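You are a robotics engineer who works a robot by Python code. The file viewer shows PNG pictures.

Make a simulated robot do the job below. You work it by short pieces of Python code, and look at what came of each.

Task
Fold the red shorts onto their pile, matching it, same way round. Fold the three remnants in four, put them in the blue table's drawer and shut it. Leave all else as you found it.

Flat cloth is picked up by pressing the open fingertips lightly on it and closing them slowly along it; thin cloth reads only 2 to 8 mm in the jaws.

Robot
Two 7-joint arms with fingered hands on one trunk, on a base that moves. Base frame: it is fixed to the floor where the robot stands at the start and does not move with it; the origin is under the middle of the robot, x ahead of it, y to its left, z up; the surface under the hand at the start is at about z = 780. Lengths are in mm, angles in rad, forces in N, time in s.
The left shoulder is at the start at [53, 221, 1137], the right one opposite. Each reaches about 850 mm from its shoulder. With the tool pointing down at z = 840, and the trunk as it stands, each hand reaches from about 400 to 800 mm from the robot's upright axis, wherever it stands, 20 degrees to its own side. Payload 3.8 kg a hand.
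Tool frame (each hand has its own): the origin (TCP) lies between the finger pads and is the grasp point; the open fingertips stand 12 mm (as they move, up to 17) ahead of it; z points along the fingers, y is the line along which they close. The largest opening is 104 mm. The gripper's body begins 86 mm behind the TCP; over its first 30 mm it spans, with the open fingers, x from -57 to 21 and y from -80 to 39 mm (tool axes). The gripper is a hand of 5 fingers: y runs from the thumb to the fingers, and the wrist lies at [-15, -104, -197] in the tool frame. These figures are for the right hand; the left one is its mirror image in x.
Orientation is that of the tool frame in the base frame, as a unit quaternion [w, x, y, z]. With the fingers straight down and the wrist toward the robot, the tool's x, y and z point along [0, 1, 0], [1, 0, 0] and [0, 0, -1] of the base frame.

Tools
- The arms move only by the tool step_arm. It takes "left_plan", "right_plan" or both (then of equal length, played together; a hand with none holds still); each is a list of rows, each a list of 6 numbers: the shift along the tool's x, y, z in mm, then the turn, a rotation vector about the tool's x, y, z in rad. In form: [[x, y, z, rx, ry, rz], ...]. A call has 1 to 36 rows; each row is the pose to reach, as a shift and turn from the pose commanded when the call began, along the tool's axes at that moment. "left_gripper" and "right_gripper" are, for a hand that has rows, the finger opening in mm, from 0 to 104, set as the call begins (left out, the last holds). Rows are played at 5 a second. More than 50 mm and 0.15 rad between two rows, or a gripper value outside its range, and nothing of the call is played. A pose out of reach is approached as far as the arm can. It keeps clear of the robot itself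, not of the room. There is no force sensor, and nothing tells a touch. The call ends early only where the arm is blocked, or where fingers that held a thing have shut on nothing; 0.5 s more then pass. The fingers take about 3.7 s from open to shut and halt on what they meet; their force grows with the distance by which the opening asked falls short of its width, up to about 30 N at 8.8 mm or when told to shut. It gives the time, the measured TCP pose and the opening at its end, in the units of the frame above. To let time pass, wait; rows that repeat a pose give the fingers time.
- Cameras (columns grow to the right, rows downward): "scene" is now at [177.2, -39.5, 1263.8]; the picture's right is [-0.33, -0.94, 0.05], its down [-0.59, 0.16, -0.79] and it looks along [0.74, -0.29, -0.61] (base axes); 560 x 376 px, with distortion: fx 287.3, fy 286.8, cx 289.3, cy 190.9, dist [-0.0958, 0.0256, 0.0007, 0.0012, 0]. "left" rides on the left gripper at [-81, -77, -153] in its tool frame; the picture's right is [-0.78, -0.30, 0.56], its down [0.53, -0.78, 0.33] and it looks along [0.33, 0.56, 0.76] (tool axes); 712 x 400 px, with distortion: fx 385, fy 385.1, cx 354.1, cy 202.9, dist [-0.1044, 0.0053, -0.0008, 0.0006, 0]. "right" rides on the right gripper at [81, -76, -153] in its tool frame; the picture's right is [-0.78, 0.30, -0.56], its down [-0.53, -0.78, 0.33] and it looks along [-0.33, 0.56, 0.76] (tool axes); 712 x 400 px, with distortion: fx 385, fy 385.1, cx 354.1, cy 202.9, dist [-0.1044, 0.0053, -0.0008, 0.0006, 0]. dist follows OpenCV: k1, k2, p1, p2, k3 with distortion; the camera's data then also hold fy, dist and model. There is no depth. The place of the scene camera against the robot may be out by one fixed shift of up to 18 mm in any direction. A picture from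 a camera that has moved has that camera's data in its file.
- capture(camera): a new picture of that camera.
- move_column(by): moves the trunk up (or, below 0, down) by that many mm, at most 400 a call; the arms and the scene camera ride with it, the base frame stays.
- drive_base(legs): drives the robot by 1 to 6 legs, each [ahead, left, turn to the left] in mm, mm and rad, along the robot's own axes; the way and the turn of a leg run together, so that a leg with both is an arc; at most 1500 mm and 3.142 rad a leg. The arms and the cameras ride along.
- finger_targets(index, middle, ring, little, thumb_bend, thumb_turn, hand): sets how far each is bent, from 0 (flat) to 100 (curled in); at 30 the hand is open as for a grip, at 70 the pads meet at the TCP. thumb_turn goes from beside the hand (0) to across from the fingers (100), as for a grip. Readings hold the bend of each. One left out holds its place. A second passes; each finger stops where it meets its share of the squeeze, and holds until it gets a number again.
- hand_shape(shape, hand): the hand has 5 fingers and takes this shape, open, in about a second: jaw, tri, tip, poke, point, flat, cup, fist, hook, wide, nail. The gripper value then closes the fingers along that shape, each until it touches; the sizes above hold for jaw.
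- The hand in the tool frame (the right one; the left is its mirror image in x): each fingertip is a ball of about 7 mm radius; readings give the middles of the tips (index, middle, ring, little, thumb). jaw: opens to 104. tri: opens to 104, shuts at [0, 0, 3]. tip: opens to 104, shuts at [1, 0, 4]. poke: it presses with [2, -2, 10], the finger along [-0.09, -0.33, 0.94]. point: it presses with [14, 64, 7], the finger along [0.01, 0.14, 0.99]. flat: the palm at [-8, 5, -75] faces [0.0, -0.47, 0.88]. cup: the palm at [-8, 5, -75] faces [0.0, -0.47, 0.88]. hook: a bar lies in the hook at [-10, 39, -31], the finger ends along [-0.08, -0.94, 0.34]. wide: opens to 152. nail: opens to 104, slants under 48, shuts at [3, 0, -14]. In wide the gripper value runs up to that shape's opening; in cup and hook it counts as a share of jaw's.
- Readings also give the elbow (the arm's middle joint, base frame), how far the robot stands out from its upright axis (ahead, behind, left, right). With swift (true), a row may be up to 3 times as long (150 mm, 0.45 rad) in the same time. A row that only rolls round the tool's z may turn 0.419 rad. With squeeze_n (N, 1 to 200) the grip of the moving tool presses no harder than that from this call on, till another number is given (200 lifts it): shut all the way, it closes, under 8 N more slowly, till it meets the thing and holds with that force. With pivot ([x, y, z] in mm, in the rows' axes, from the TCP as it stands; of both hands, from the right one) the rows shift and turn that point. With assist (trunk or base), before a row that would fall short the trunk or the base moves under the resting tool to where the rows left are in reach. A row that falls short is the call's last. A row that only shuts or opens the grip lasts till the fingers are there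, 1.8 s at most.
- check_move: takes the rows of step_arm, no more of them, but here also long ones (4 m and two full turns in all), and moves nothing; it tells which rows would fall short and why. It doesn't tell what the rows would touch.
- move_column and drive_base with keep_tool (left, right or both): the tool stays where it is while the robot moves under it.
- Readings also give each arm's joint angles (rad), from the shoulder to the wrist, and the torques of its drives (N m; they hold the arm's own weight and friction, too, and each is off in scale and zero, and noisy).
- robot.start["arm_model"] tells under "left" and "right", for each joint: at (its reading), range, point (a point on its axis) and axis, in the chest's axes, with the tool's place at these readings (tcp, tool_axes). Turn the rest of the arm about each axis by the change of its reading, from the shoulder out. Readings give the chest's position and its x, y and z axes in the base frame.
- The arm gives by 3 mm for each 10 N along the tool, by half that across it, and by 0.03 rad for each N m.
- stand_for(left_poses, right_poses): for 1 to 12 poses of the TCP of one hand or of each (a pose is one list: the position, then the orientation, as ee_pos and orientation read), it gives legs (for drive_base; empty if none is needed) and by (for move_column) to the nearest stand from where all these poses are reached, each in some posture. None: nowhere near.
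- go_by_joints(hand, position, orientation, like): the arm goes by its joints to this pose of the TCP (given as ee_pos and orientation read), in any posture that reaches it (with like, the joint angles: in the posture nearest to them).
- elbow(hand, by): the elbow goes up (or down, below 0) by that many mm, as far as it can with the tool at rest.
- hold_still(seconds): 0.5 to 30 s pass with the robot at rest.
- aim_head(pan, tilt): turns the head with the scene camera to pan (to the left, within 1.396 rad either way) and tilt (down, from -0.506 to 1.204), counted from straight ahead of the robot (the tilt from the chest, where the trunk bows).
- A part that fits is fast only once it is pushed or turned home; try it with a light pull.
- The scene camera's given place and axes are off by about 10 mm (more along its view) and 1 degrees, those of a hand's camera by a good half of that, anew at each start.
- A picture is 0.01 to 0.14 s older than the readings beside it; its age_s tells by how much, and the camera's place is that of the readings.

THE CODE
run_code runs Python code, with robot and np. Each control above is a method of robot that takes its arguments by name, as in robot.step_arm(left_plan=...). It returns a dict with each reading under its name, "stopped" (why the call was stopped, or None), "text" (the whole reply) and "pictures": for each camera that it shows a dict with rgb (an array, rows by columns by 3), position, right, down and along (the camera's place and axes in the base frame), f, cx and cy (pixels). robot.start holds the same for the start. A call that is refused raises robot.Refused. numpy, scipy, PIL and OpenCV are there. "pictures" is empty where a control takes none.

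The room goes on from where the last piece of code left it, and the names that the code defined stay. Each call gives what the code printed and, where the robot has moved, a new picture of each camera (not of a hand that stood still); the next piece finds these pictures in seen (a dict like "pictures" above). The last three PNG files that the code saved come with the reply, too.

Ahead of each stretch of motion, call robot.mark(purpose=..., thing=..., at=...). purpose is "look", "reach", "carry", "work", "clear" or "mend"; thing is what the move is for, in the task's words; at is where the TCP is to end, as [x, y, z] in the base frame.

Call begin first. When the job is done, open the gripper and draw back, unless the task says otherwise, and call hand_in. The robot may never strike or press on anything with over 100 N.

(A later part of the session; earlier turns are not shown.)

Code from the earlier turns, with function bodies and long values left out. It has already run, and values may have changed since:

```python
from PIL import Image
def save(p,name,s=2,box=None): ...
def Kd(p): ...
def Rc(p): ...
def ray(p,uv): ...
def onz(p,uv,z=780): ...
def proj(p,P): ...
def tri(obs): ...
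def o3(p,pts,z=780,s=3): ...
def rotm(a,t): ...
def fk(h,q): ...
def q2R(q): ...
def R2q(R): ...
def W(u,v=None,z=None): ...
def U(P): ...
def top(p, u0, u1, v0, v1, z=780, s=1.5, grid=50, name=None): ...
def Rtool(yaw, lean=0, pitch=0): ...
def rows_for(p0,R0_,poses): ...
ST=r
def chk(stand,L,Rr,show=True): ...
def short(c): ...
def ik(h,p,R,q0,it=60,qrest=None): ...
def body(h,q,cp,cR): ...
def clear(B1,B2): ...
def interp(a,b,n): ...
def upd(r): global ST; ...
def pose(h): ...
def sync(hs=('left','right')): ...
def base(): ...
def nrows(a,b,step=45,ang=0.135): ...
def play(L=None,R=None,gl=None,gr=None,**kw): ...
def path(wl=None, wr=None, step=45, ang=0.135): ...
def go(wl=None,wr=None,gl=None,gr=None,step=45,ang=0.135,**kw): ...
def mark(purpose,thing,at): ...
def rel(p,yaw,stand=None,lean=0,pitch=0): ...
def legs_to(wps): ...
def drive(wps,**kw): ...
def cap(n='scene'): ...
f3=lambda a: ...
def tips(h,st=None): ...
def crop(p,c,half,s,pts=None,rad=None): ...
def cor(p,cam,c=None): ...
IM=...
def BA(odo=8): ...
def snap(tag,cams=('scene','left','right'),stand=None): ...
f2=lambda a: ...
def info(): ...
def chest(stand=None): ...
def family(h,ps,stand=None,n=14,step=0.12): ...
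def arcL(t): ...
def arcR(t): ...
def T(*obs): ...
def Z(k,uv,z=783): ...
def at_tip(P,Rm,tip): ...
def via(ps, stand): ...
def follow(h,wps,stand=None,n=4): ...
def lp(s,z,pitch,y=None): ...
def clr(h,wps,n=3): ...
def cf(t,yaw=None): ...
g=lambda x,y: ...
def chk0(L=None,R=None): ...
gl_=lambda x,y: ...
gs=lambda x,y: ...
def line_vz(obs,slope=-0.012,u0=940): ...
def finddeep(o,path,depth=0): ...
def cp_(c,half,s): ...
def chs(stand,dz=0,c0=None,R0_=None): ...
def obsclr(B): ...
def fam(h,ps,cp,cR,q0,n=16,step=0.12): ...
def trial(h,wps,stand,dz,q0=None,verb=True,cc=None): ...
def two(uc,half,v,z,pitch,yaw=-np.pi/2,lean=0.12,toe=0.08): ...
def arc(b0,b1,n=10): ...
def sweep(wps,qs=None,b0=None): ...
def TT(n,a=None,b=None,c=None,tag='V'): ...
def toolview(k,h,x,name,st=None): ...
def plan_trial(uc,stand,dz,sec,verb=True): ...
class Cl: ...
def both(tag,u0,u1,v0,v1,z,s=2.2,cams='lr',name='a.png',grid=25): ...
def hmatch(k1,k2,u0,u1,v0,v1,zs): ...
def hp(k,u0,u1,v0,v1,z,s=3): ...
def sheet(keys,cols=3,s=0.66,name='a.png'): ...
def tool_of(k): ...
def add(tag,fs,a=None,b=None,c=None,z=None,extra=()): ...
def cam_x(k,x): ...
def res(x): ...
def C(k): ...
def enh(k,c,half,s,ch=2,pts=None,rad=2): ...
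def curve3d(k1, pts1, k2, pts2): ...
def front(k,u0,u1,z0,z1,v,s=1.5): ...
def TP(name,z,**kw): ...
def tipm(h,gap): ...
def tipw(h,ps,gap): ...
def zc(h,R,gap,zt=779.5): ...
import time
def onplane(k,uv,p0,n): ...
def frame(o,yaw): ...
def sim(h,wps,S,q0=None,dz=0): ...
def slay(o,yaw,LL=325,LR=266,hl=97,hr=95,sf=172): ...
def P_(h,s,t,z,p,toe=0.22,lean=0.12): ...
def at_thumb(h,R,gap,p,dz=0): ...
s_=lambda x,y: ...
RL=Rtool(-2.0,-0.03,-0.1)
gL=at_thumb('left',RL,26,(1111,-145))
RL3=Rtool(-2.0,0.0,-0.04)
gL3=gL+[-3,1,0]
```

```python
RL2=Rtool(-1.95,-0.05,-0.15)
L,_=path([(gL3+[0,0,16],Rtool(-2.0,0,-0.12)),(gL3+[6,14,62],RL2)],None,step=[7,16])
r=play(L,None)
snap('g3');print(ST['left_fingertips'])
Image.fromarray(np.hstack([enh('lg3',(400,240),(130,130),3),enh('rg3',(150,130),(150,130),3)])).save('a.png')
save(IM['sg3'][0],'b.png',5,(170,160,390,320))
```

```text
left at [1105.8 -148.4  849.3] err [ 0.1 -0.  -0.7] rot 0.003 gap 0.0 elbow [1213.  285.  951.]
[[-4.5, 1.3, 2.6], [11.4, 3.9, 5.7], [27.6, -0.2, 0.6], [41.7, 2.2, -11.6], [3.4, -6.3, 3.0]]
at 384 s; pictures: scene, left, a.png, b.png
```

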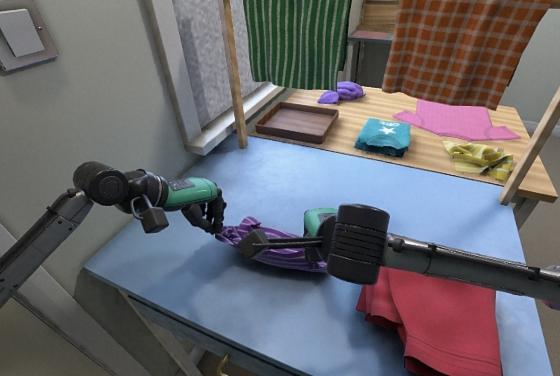

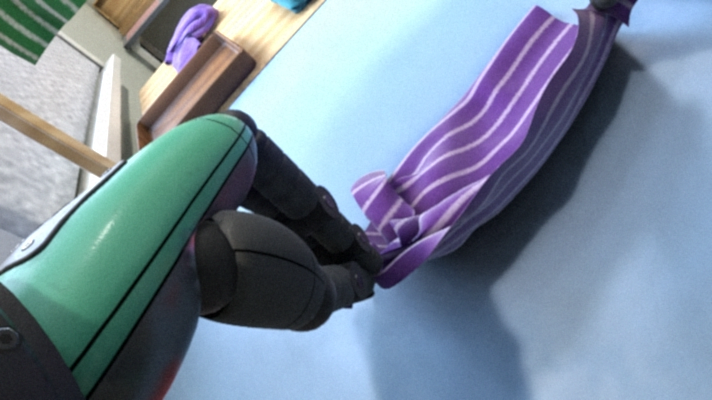

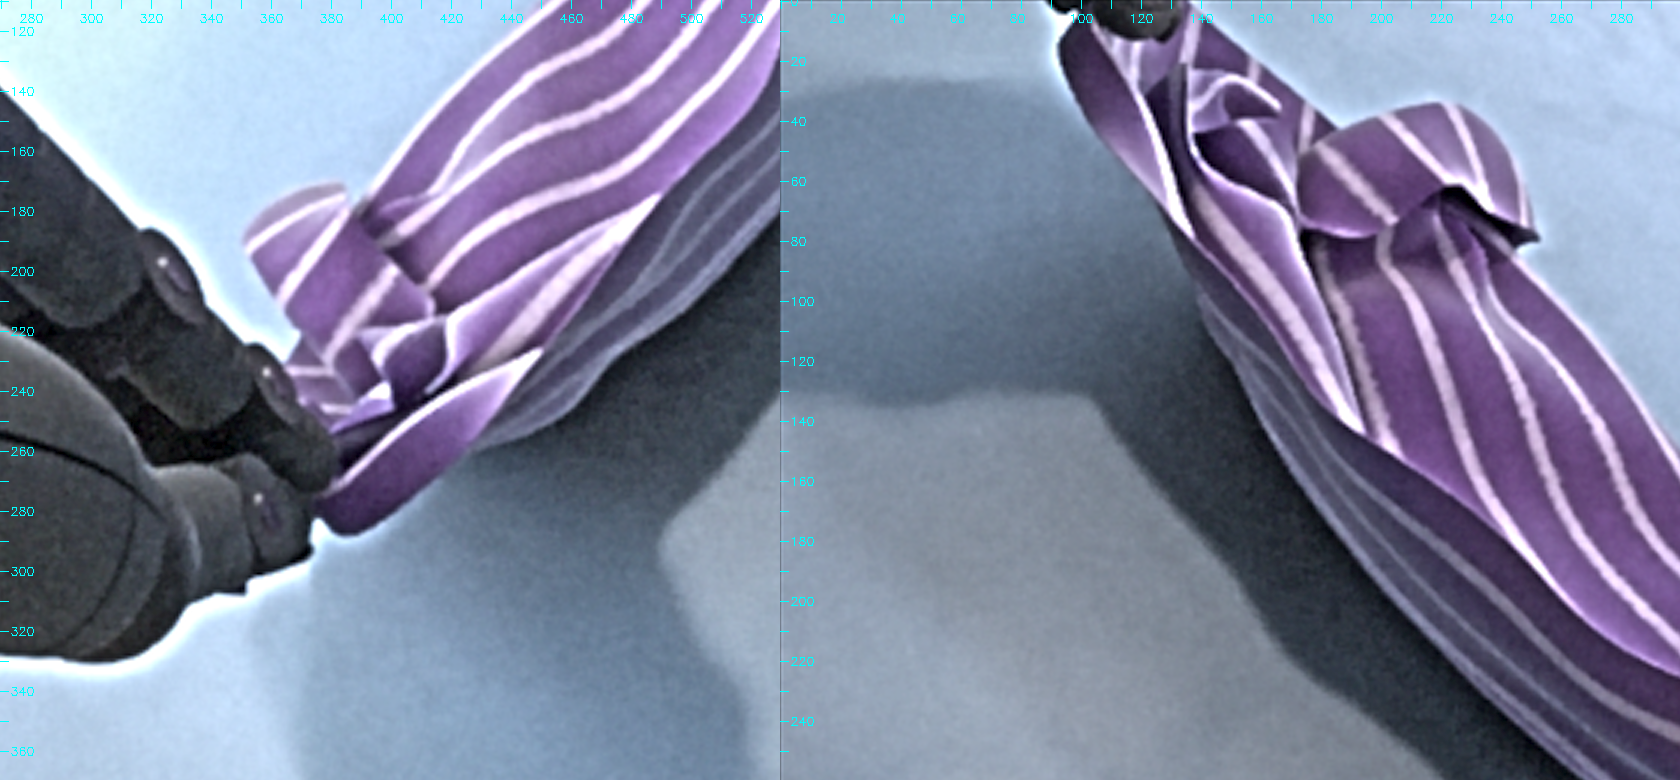

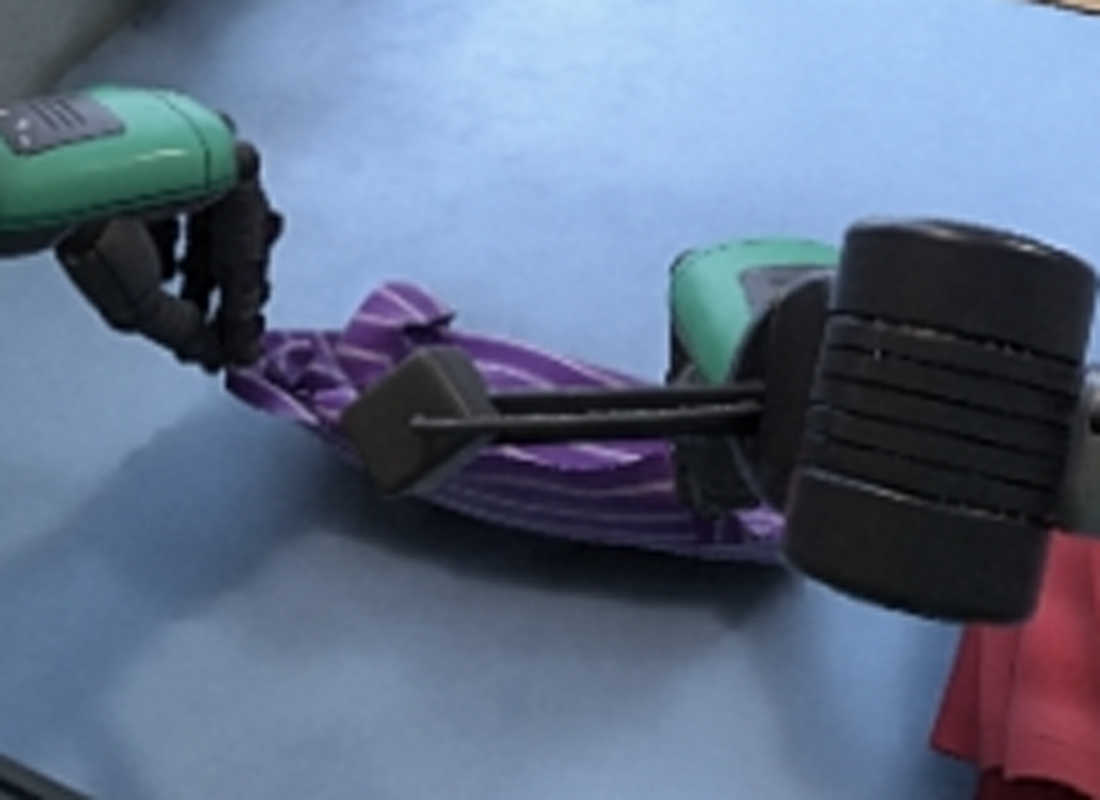

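```python
YW=-1.5;F=frame((1005,-122),YW)
def P_(h,s,t,z,p,toe=0.3,lean=0.08):
    sg=-1 if h=='l' else 1
    return (F(s,t,781+z),Rtool(YW+sg*toe,sg*lean,p))
pl=[P_('l',35,104,150,-0.25,0.38),P_('l',45,106,260,-0.35),P_('l',30,107,335,-0.45)]
pr=[P_('r',35,-102,150,-0.25,0.33),P_('r',45,-104,260,-0.35),P_('r',30,-105,335,-0.45)]
sim('left',pl,None);sim('right',pr,None)
L,R=path(pl,pr,step=[25,35,35]);assert chk0(L,R)=='OK'
mark('mend','purple remnant',pl[-1][0])
r=play(L,R)
snap('g4');save(IM['sg4'][0],'a.png',2)
```

```text
l [1111. -150.  931.] e 0 elb [1224.  285.  966.] wall 82 lever 43 axis 392 low 894 [ 0.52  0.86 -0.22  2.    1.15 -1.13 -0.05]
  l [1114. -159. 1041.] e 0 elb [1235.  253.  991.] wall 71 lever 26 axis 404 low 919 [ 0.73  0.85 -0.18  2.05  1.15 -1.26  0.13]
  l [1114. -144. 1116.] e 0 elb [1243.  245. 1009.] wall 63 lever 16 axis 399 low 937 [ 0.83  0.87 -0.1   2.09  1.22 -1.31  0.18]
  r [ 906. -164.  931.] e 0 elb [ 501.  -80. 1033.] wall 421 lever 419 axis 286 low 928 [ 1.27  0.6  -1.29  2.18  0.4  -1.52  1.35]
  r [ 904. -174. 1041.] e 0 elb [ 518.  -97. 1075.] wall 422 lever 442 axis 279 low 1003 [ 1.43  0.55 -1.15  2.2   0.52 -1.68  1.31]
  r [ 902. -159. 1116.] e 0 elb [ 533. -104. 1108.] wall 427 lever 461 axis 249 low 1036 [ 1.56  0.5  -1.07  2.23  0.57 -1.79  1.3 ]
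left at [1112.6 -144.1 1116.3] err [-1.3  0.3  0.3] rot 0.007 gap 0.0 elbow [1244.  246. 1011.]
right at [ 903.1 -159.  1116.3] err [0.7 0.4 0.3] rot 0.005 gap 0.0 elbow [ 535. -104. 1106.]
at 387 s; pictures: scene, right, left, a.png
```

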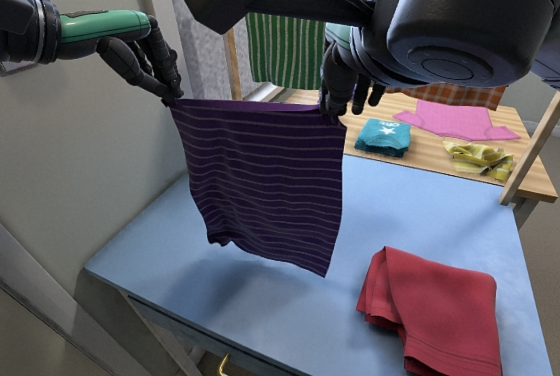

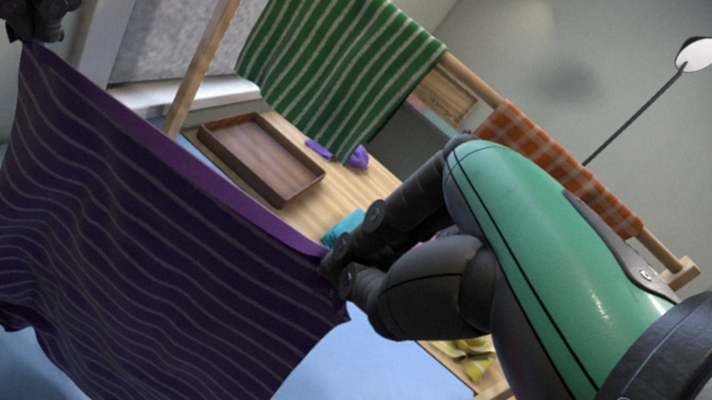

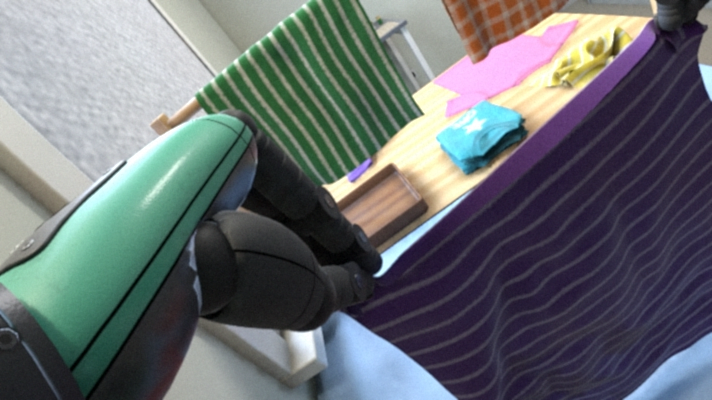

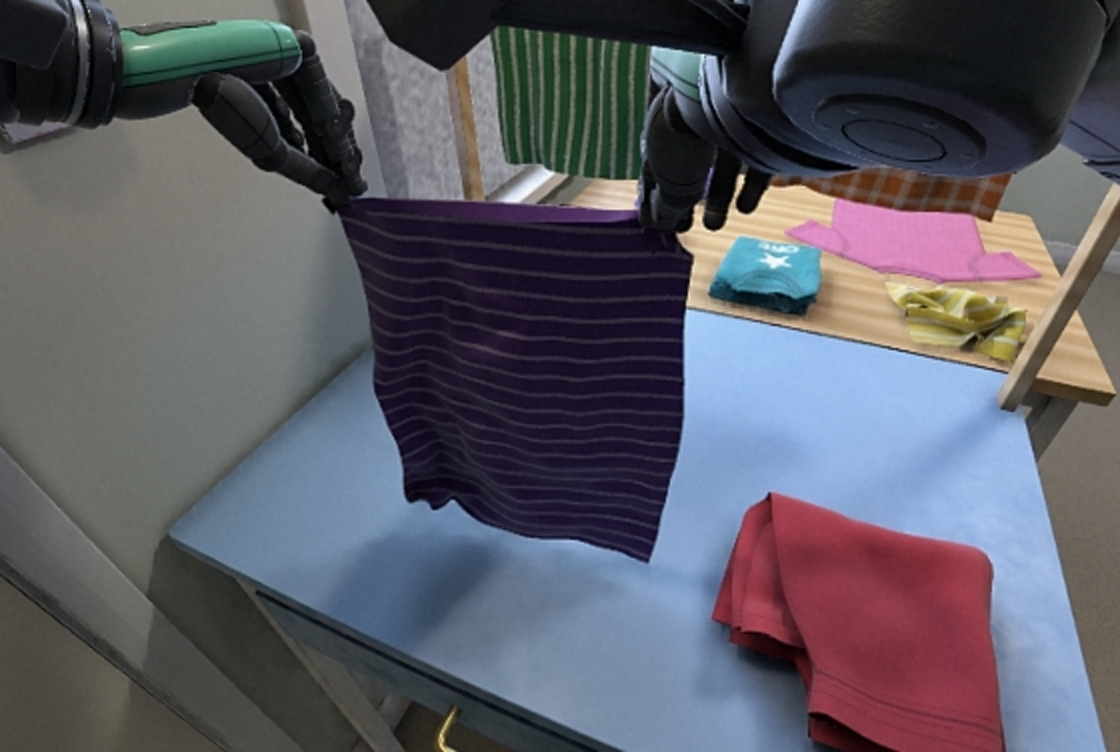

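```python
snap('g5')
def bright(im,g=0.6): return (255*np.clip(im/ np.percentile(im,60),0,1.0)**1.0).astype(np.uint8)
p=dict(C('sg5'));acc=[cap('scene')['rgb'].astype(float) for _ in range(4)];p['rgb']=np.clip(np.mean(acc,0)*2.2,0,255).astype(np.uint8)
Image.fromarray(crop(p,(240,225),(60,45),9)).save('a.png')
p=dict(C('rg5'));acc=[cap('right')['rgb'].astype(float) for _ in range(4)];p['rgb']=np.clip(np.mean(acc,0)*2.2,0,255).astype(np.uint8)
Image.fromarray(crop(p,(70,300),(70,70),7)).save('b.png')
print(T(('sg5',(214,254)),('rg5',(12,331))),T(('sg5',(228,248)),('rg5',(33,326))))
```

```text
(array([1139.7, -167.3,  731.8]), [9.9, 9.9]) (array([1129.4, -195.5,  723.2]), [3.3, 3.3])
at 389 s; pictures: a.png, b.png
```

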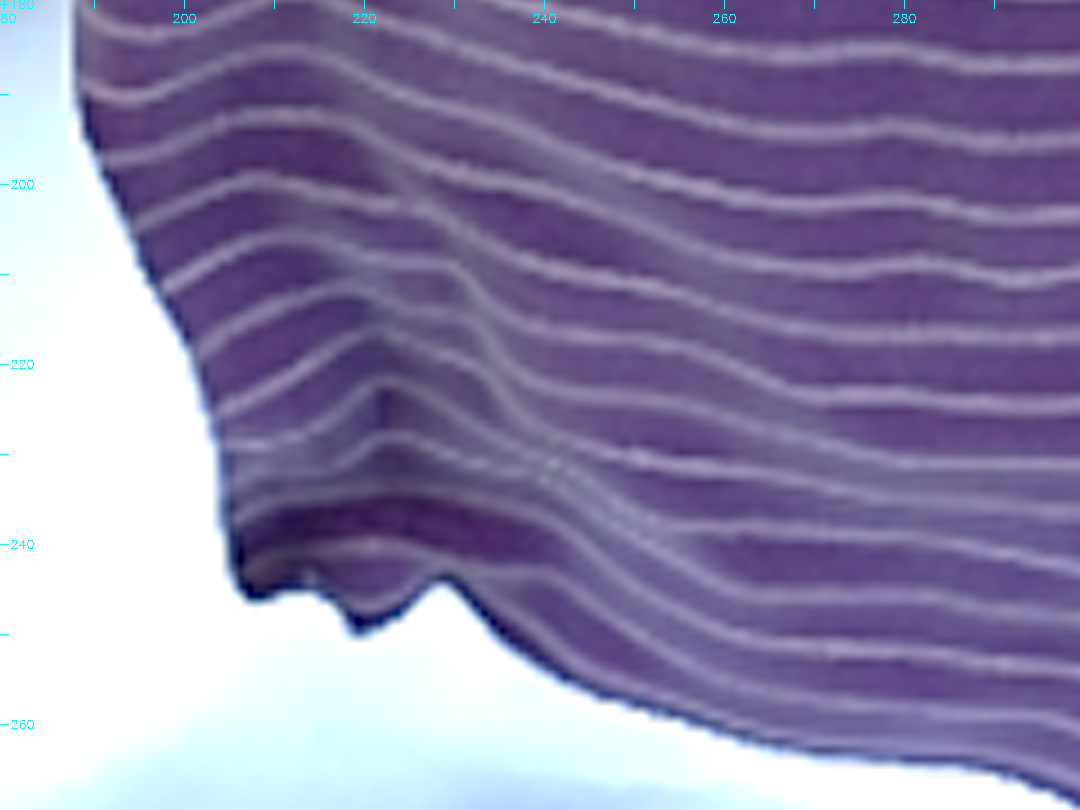

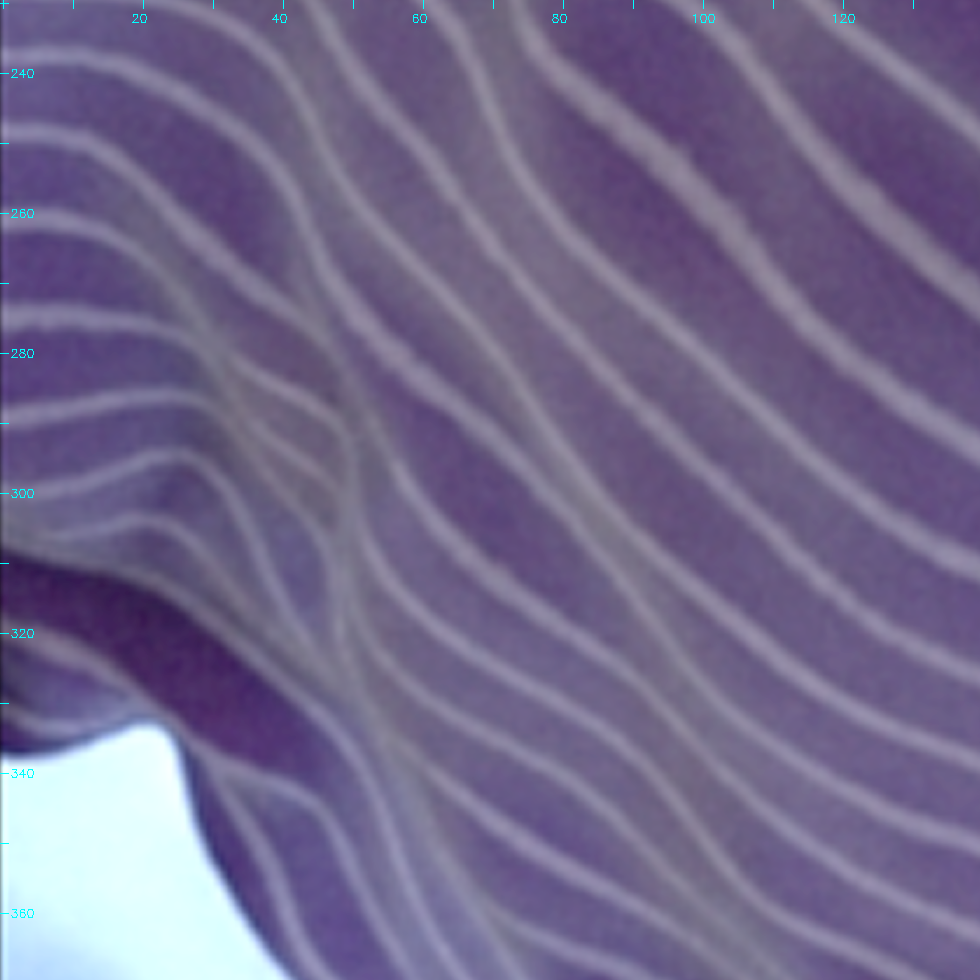

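```python
snap('g6');save(IM['sg6'][0],'a.png',4,(150,80,370,300))
def sim(h,wps,S,q0=None,dz=0,verb=True):
    cp,cR=chest(S);cp=cp+[0,0,dz];q=np.array(ST[h+'_joint angles'] if q0 is None else q0);t,R,_,_=fk(h,q);cur=(cR@t+cp,cR@R)
    b=np.array(base() if S is None else S);global MINC;MINC=[1e9,1e9,0]
    for w in wps:
        w=(np.array(w[0],float),w[1])
        for p,R in interp(cur,w,6): q,e,er=ik(h,cR.T@(p-cp),cR.T@R,q)
        cur=w;B,P=body(h,q,cp,cR)
        lev=(np.linalg.norm(B[:,:3]-np.c_[np.full(len(B),1340),np.clip(B[:,1],162,280),np.full(len(B),1013)],axis=1)-B[:,3]-10).min()
        tr=(np.linalg.norm(B[8:,:2]-b[:2],axis=1)-B[8:,3]).min();MINC=[min(MINC[0],obsclr(B)[0]),min(MINC[1],lev),max(MINC[2],e)]
        if verb: print(' ',h[0],np.round(w[0]),'e %.0f'%e,'elb',np.round(P[3]),'wall %.0f lever %.0f axis %.0f low %.0f'%(obsclr(B)[0],lev,tr,(B[:,2]-B[:,3]).min()),np.round(q,2))
    return q
def safe(L,R,lim=25):
    if L:
        sim('left',L,None,verb=False);print('left wall,lever,err',np.round(MINC));assert min(MINC[:2])>lim
    c=chk0(L,R);assert c=='OK',c
n=np.array([np.cos(YW),np.sin(YW),0]);p0=F(30,0,900)
for uv in[(325,281),(207,246),(270,264),(346,127),(168,104)]:print(uv,onplane('sg6',uv,p0,n))
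```

```text
(325, 281) [ 891.9 -160.1  772.9]
(207, 246) [1140.  -142.5  786.2]
(270, 264) [1001.1 -152.4  782.3]
(346, 127) [ 886.1 -160.5 1091.5]
(168, 104) [1129.3 -143.3 1094.8]
at 389 s; pictures: a.png
```

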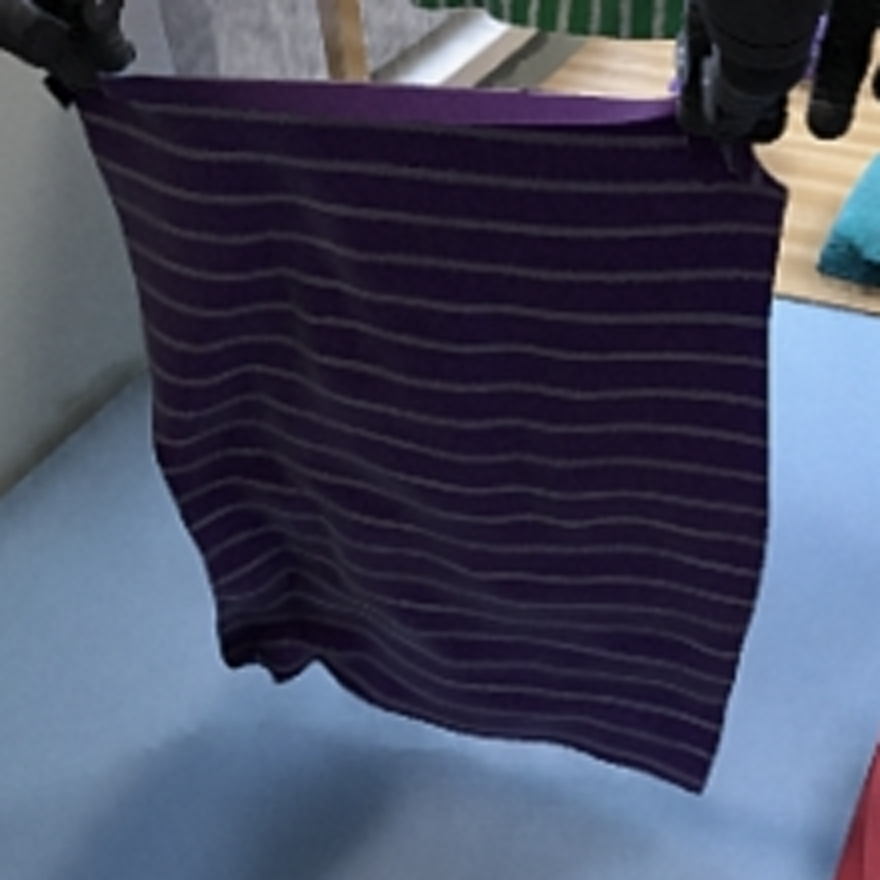

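```python
mark('work','purple remnant',F(200,107,781+175))
r=upd(robot.elbow(hand='left',by=-60));sync();print(U(ST['left_elbow']))
SP=[(8,333,-0.45),(14,312,-0.45),(55,280,-0.38),(130,222,-0.25),(185,172,-0.15)]
pl=[P_('l',s,107,h,p,0.27) for s,h,p in SP];pr=[P_('r',s,-105,h,p,0.27) for s,h,p in SP]
sim('left',pl,None)
L,R=path(pl,pr,step=[12,11,18,24,24]);safe(L,R)
r=play(L,R)
snap('g7');top(C('sg7'),820,1220,-380,-60,z=782,s=2.5,name='b.png')
```

```text
[1160.54  169.49  950.1 ]
  l [1112. -122. 1114.] e 0 elb [1161.  180.  943.] wall 145 lever 111 axis 346 low 871 [ 0.78  0.42  0.16  2.18  0.94 -1.7   0.03]
  l [1113. -128. 1093.] e 0 elb [1154.  191.  930.] wall 147 lever 122 axis 336 low 858 [ 0.72  0.41  0.16  2.18  0.91 -1.66 -0.  ]
  l [1116. -169. 1061.] e 0 elb [1151.  180.  935.] wall 145 lever 123 axis 337 low 863 [ 0.75  0.4   0.05  2.03  0.85 -1.59 -0.05]
  l [1121. -244. 1003.] e 0 elb [1141.  146.  954.] wall 142 lever 126 axis 339 low 882 [ 0.88  0.35 -0.12  1.67  0.76 -1.49 -0.15]
  l [1125. -299.  953.] e 0 elb [1128.  113.  978.] wall 140 lever 138 axis 341 low 906 [ 1.02  0.28 -0.22  1.32  0.71 -1.39 -0.24]
left wall,lever,err [140. 110.   0.]
left at [1125.1 -298.9  952.8] err [ 0.2  0.1 -0.2] rot 0.004 gap 0.0 elbow [1130.  114.  979.]
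right at [ 913.  -313.6  953.1] err [-0.4  0.3  0.1] rot 0.006 gap 0.0 elbow [ 538.  -95. 1059.]
at 394 s; pictures: scene, right, left, b.png
```

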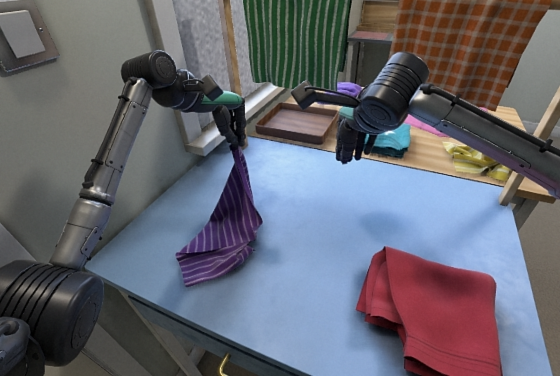

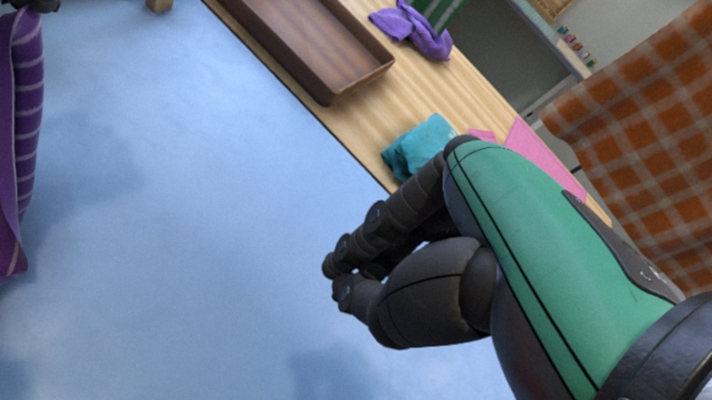

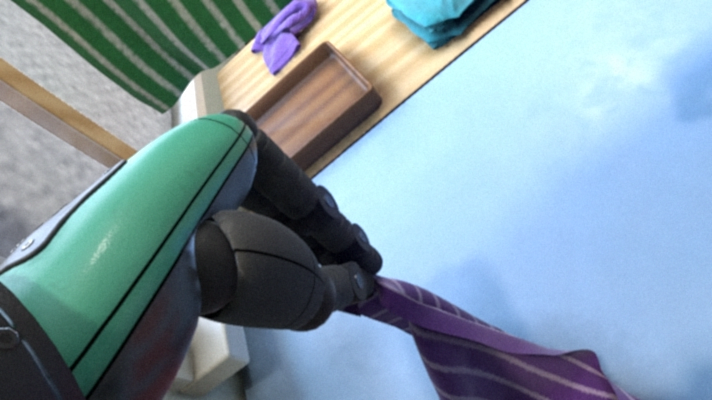

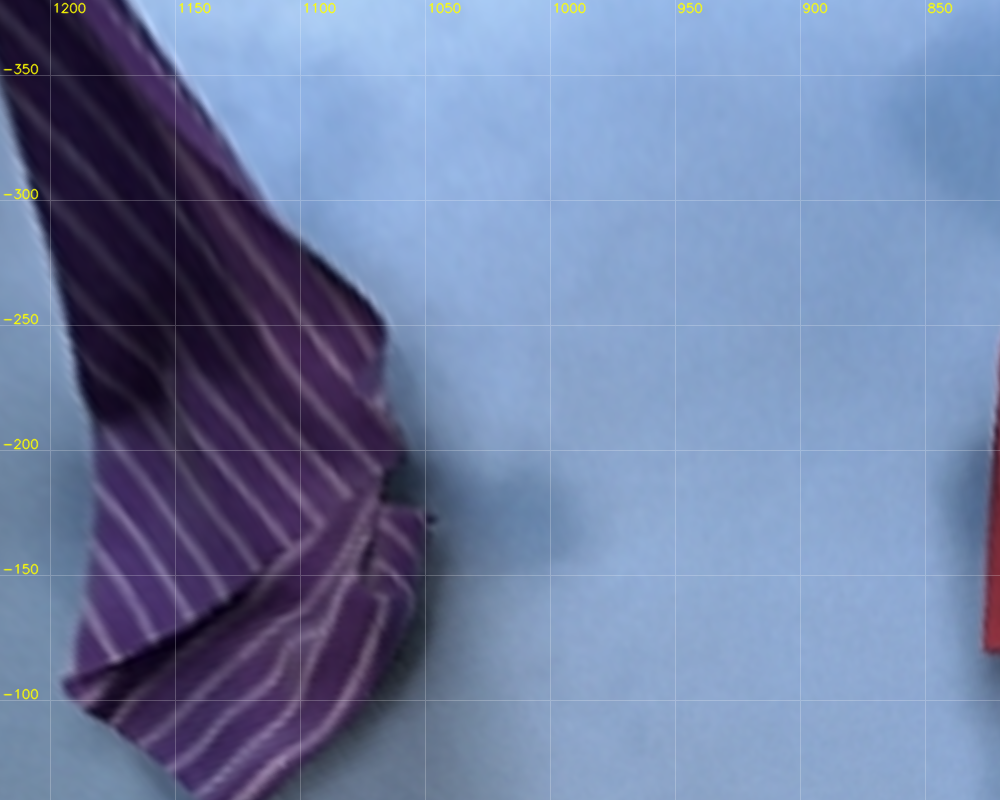

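```python
def avg(k,cam,n=4,gain=1.0):
    p=dict(C(k));p['rgb']=np.clip(np.mean([cap(cam)['rgb'].astype(float) for _ in range(n)],0)*gain,0,255).astype(np.uint8);return p
snap('g8');print(ST['right_fingertips'],ST['right_bend'],ST['left_fingertips'])
Image.fromarray(crop(avg('sg8','scene',gain=1.4),(222,218),(60,75),7)).save('a.png')
Image.fromarray(np.hstack([crop(avg('rg8','right',gain=1.4),(50,160),(50,160),3),crop(avg('lg8','left',gain=1.4),(490,240),(170,160),3)])).save('b.png')
```

```text
[[6.4, 2.7, 3.9], [-11.7, 3.7, 3.2], [-27.7, 3.9, 0.1], [-42.3, 6.1, -12.2], [-1.8, -3.7, 2.6]] [69.0, 71.0, 71.0, 71.0, 71.0, 100.0] [[-4.4, 1.1, 2.6], [11.4, 3.9, 5.7], [27.6, -0.2, 0.6], [41.7, 2.2, -11.6], [3.4, -6.3, 3.0]]
at 394 s; pictures: a.png, b.png
```

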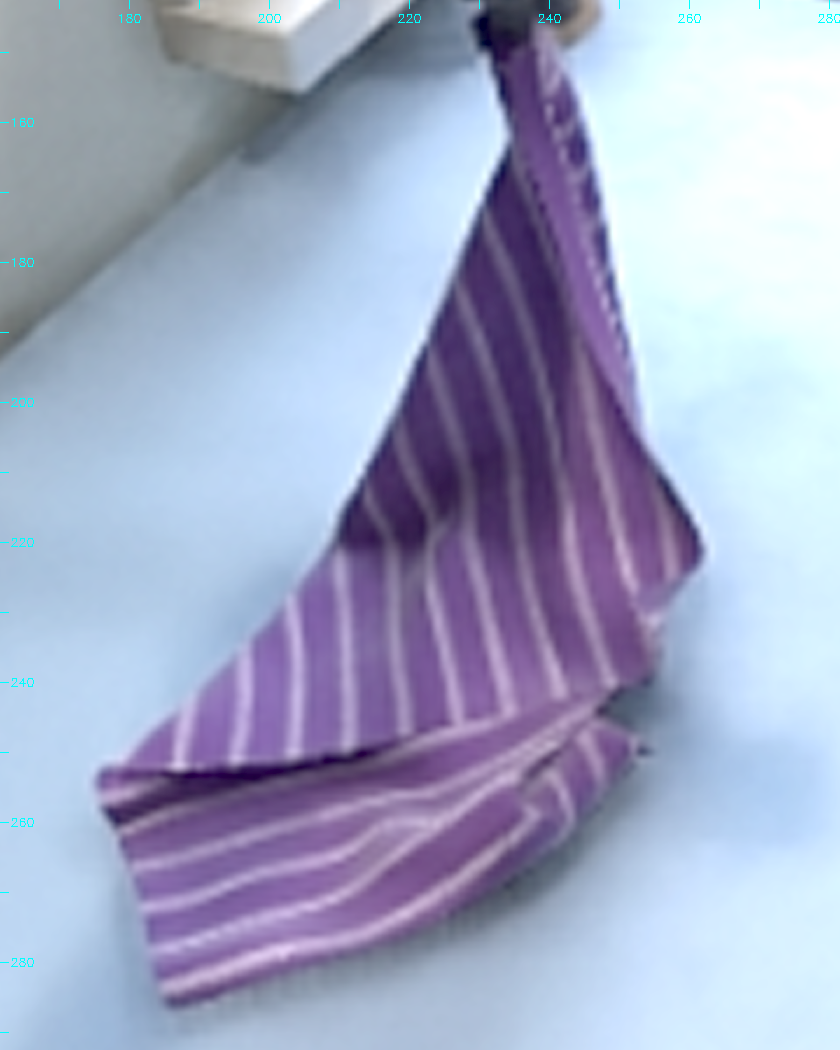

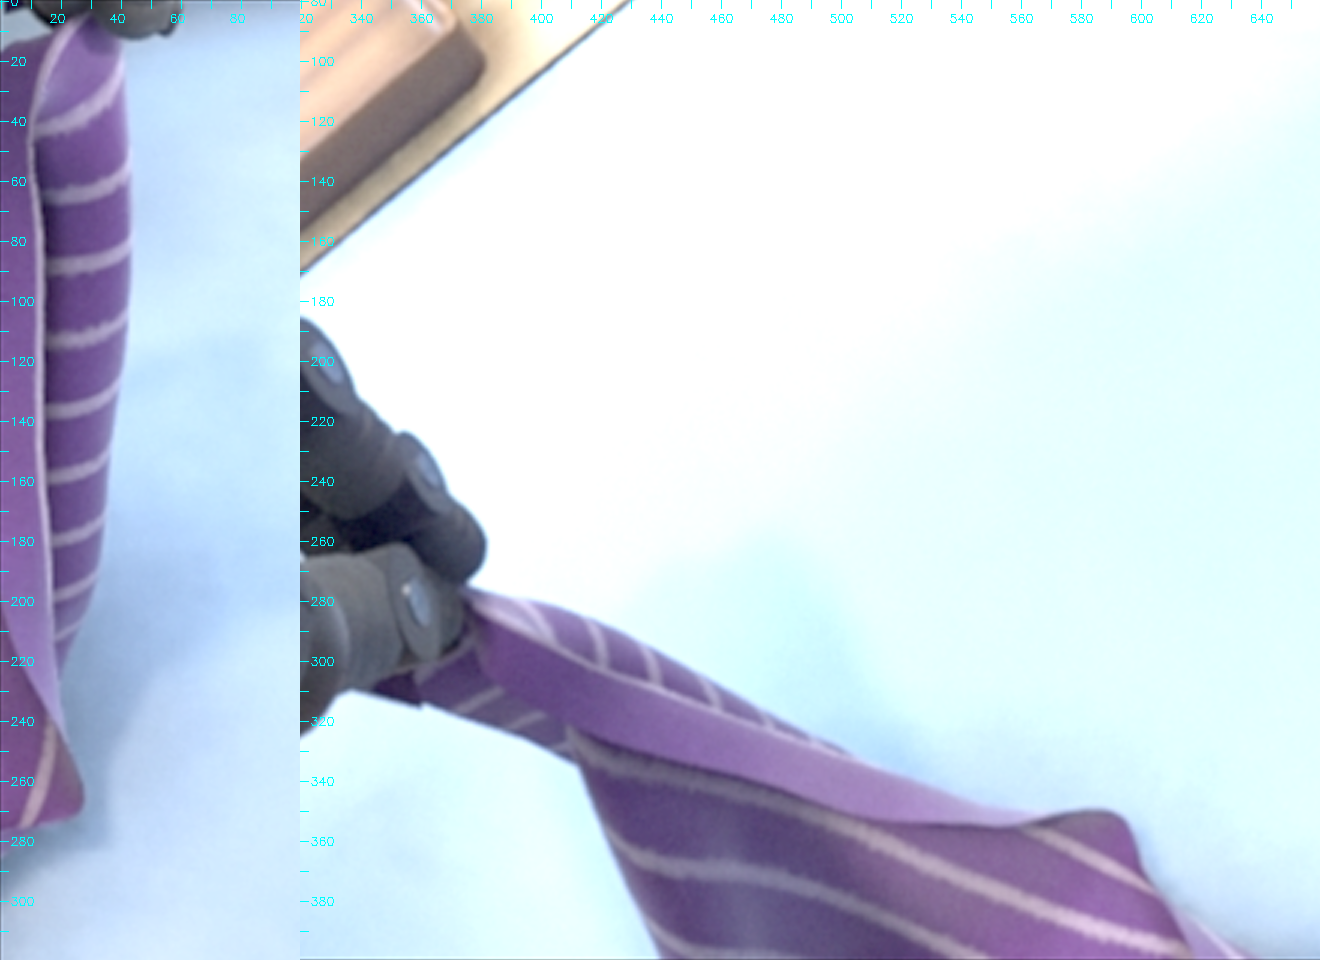

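```python
tl=(np.array([1075,-265,1150.]),Rtool(-1.8,-0.1,-0.3))
tr=(np.array([935,-255,985.]),Rtool(-1.45,0.6,-0.1))
sim('left',[tl],None);sim('right',[tr],None)
L,R=path([tl],[tr],step=28);safe(L,R)
mark('mend','purple remnant',tl[0])
r=play(L,R,gr=45)
snap('g9')
Image.fromarray(crop(avg('sg9','scene',gain=1.4),(260,160),(90,120),4)).save('a.png')
```

```text
l [1075. -265. 1150.] e 0 elb [1132.   79. 1041.] wall 174 lever 144 axis 361 low 969 [ 1.27  0.25 -0.19  1.53  0.76 -1.65 -0.02]
  r [ 935. -255.  985.] e 0 elb [ 502.  -74. 1019.] wall 436 lever 521 axis 384 low 947 [ 1.17  0.57 -0.98  1.9   0.59 -1.25  1.52]
left wall,lever,err [145. 133.   0.]
left at [1074.7 -265.3 1150.1] err [-0.3 -0.3  0.1] rot 0.007 gap 0.0 elbow [1129.   77. 1040.]
right at [ 935.1 -255.2  985.3] err [ 0.1 -0.2  0.3] rot 0.003 gap 45.3 elbow [ 503.  -74. 1019.]
at 398 s; pictures: scene, right, left, a.png
```

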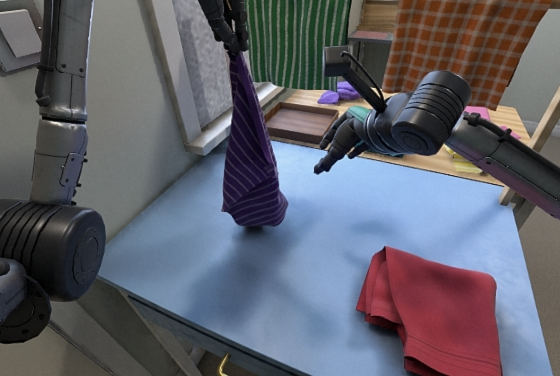

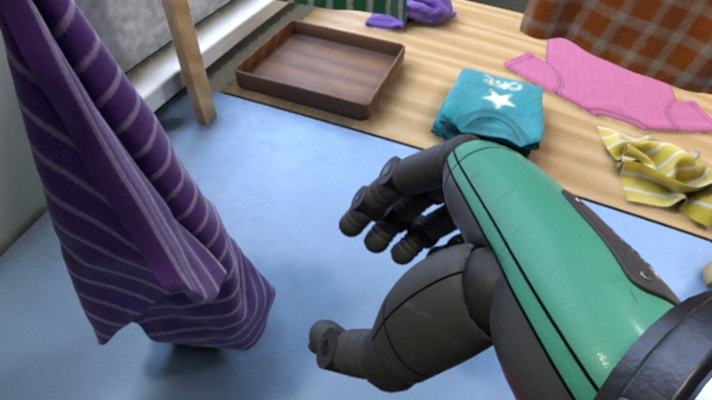

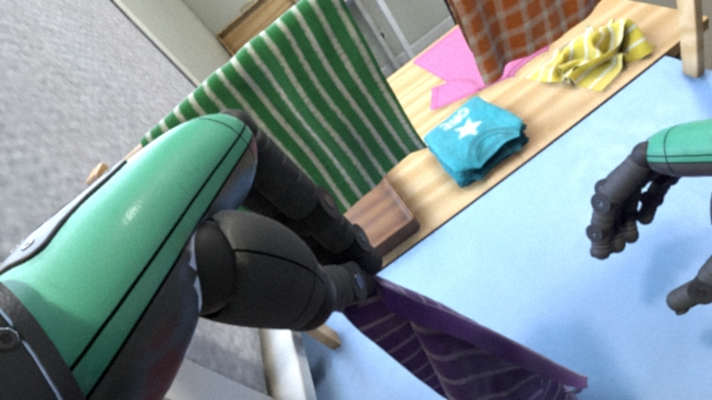

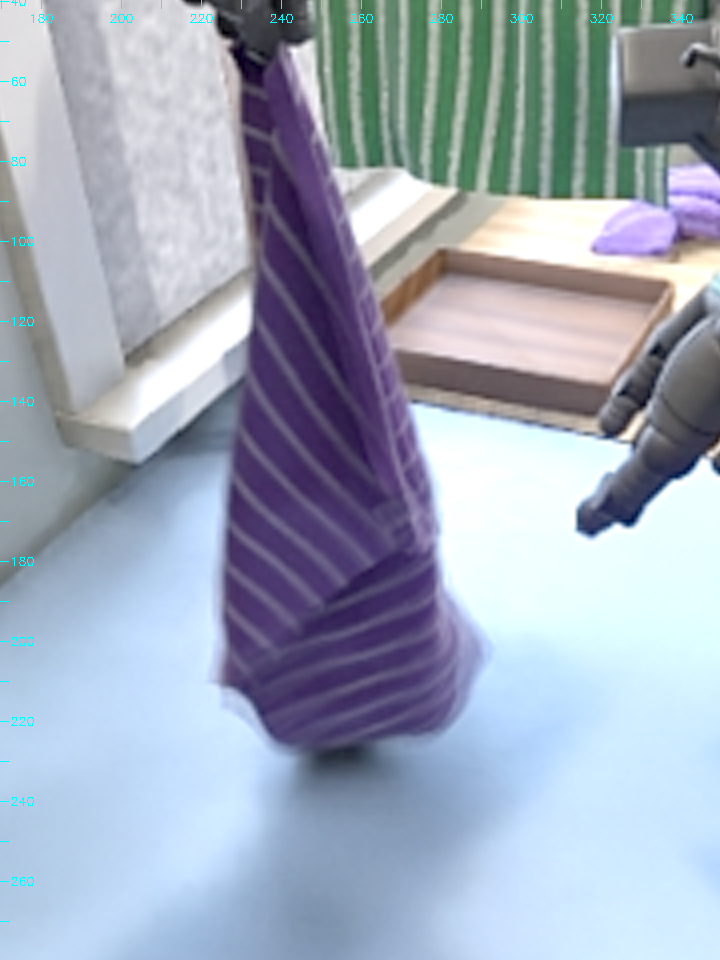

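```python
time.sleep(3)
snap('h0');snap('h1')
print(np.abs(IM['rh0'][0]['rgb'].astype(float)-IM['rh1'][0]['rgb']).mean(2)[200:340,100:260].mean(),np.abs(IM['rh0'][0]['rgb'].astype(float)-IM['rh1'][0]['rgb']).mean(2)[100:200,230:330].mean())
def brt(k,g=1.6):
    p=dict(C(k));p['rgb']=np.clip(p['rgb'].astype(float)*g,0,255).astype(np.uint8);return p
a_=cp_((258,165),(45,60),9);b_=cp_((180,250),(100,105),5);c_=cp_((540,350),(80,50),7)
Image.fromarray(crop(brt('sh1'),(258,165),(45,60),9)).save('a.png')
Image.fromarray(crop(brt('rh1'),(180,250),(100,105),5)).save('b.png')
Image.fromarray(crop(brt('lh1'),(540,350),(80,50),7)).save('c.png')
```

```text
9.719434523809523 22.022733333333335
at 399 s; pictures: a.png, b.png, c.png
```

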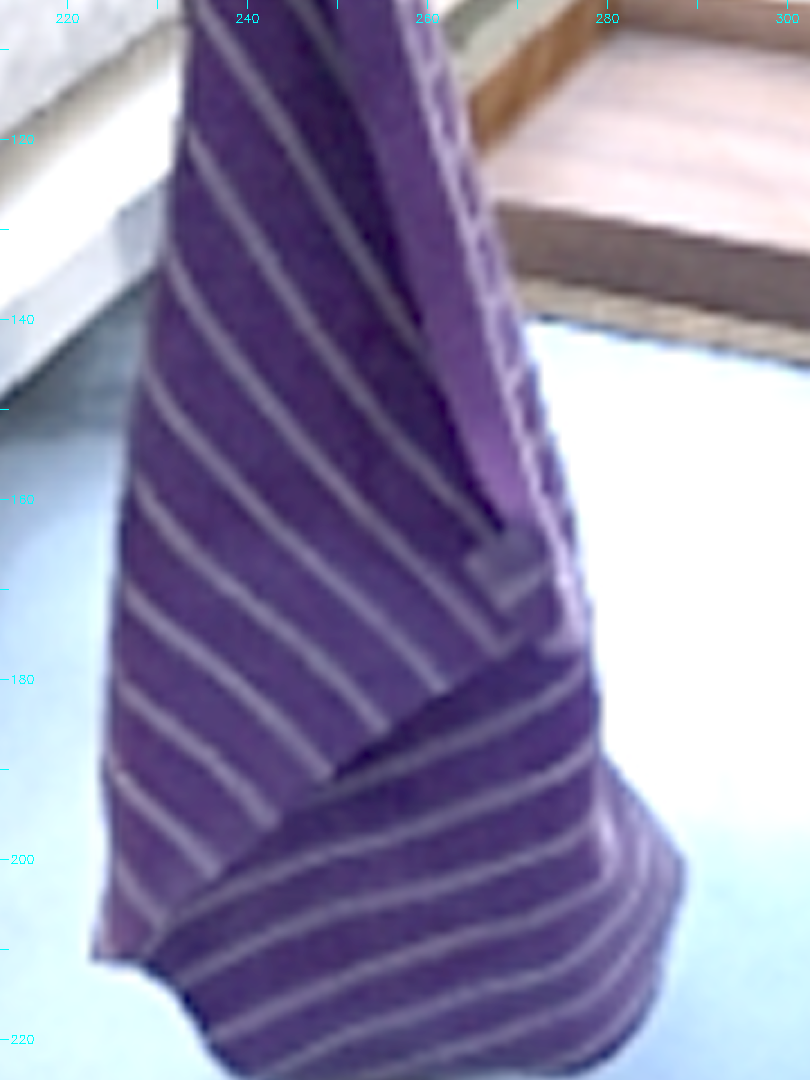

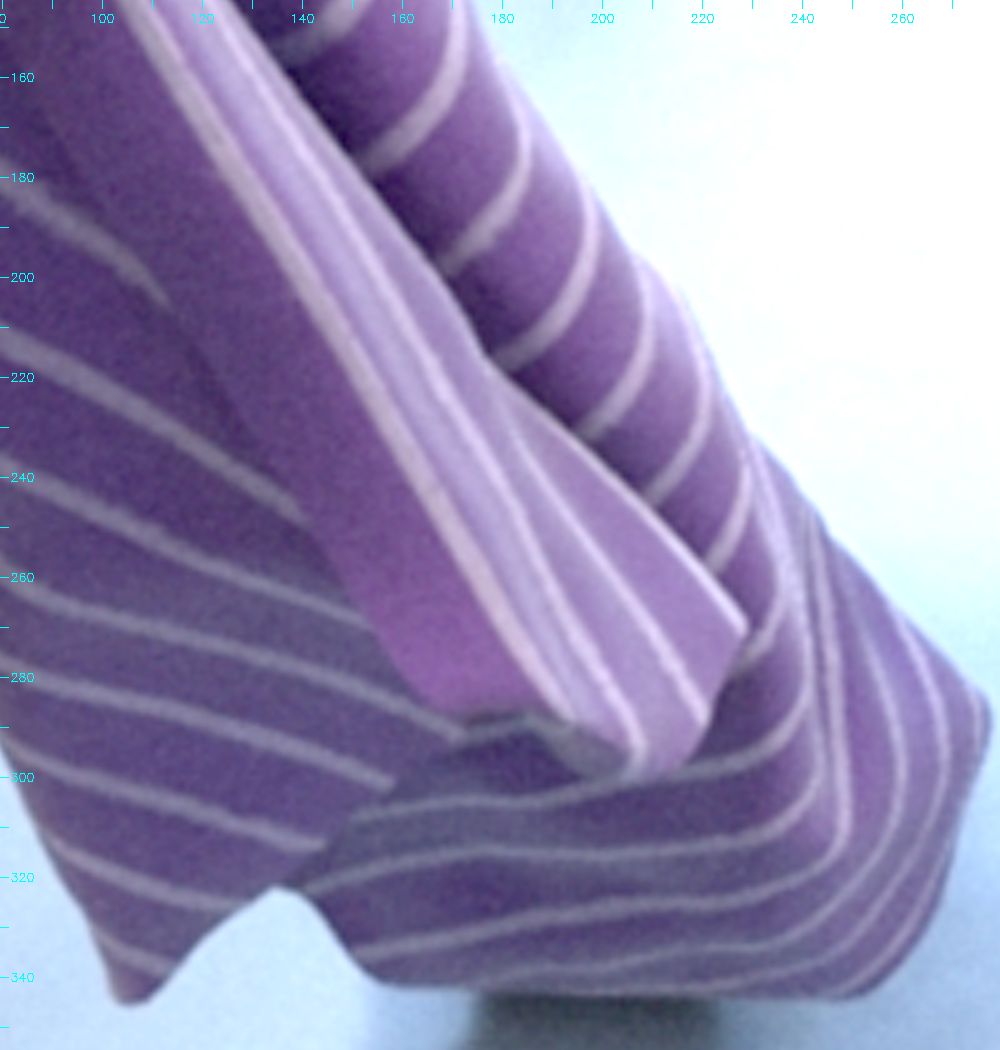

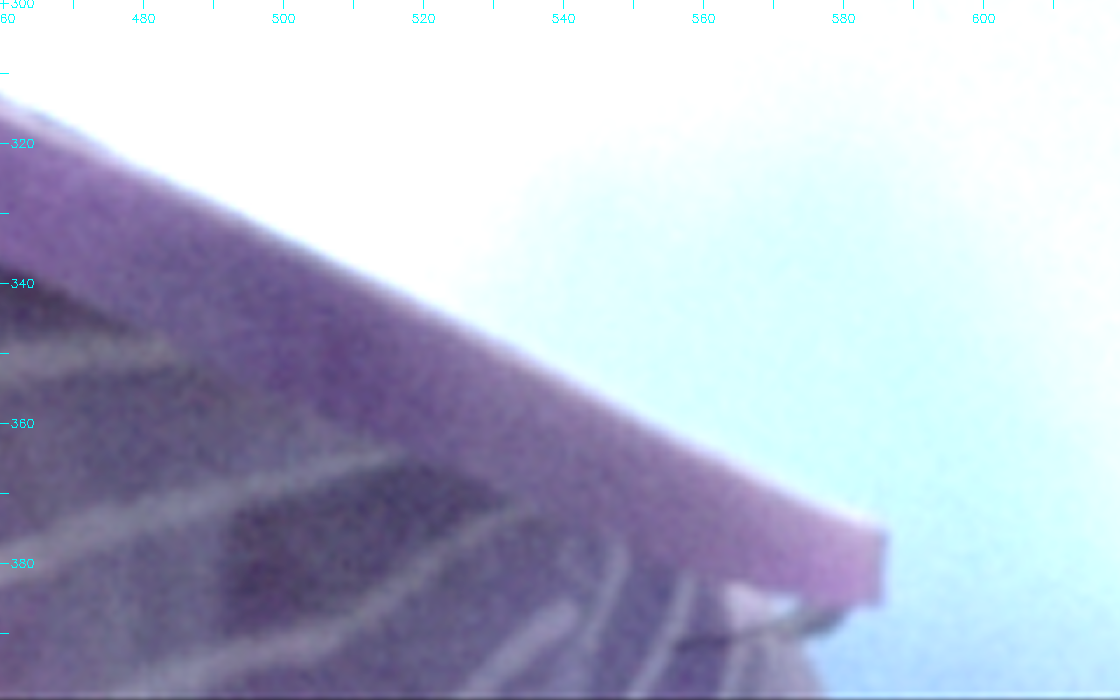

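```python
snap('h2')
print(T(('sh2',(270,163)),('rh2',(167.5,287.5)),('lh2',(585.5,385.5))))
print(T(('sh1',a_(510,535)),('rh1',b_(440,715)),('lh1',c_(885,600))))
TT('s1 bend',(550,530),(555,715),(885,535),tag='h1')
TT('s2 end',(572,652),(635,772),tag='h1')
TT('dogear',(465,560),None,(670,645),tag='h1')
TT('side s7',(445,690),(392,785),tag='h1');TT('side s8',(385,730),(322,850),tag='h1');TT('side low',(95,960),(130,1003),tag='h1')
print(curve3d('rh1',[b_(130,10),b_(300,290),b_(450,540),b_(555,715)],'sh1',[a_(405,5),a_(465,250),a_(520,450),a_(555,540),a_(575,640)]))
Image.fromarray(np.hstack([crop(brt('rh1'),(180,250),(100,105),3),crop(brt('rh2'),(180,250),(100,105),3)])).save('a.png')
Image.fromarray(np.hstack([crop(brt('sh1',2),(270,168),(20,20),18),crop(brt('sh2',2),(270,168),(20,20),18)])).save('b.png')
```

```text
(array([1018.7, -218.9,  974. ]), [1.7, 2.0, 0.6])
(array([1019.2, -218.8,  972.6]), [1.9, 2.3, 1.6])
s1 bend [1013.5 -225.6  968.2] [0.6, 0.4, 0.3]
s2 end [1017.5 -234.5  932.9] [2.0, 2.0]
dogear [1037.  -233.9  950.3] [0.7, 0.7]
side s7 [1042.8 -221.2  929. ] [5.5, 5.5]
side s8 [1051.4 -212.   922.2] [4.2, 4.2]
side low [1118.  -192.2  848.3] [0.9, 0.9]
[[1040.  -239.8 1047.1    0.3]
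 [1033.  -236.8 1017.2    0.1]
 [1023.6 -231.8  987.6    0.3]
 [1014.1 -226.4  966.6    0.1]]
at 399 s; pictures: a.png, b.png
```

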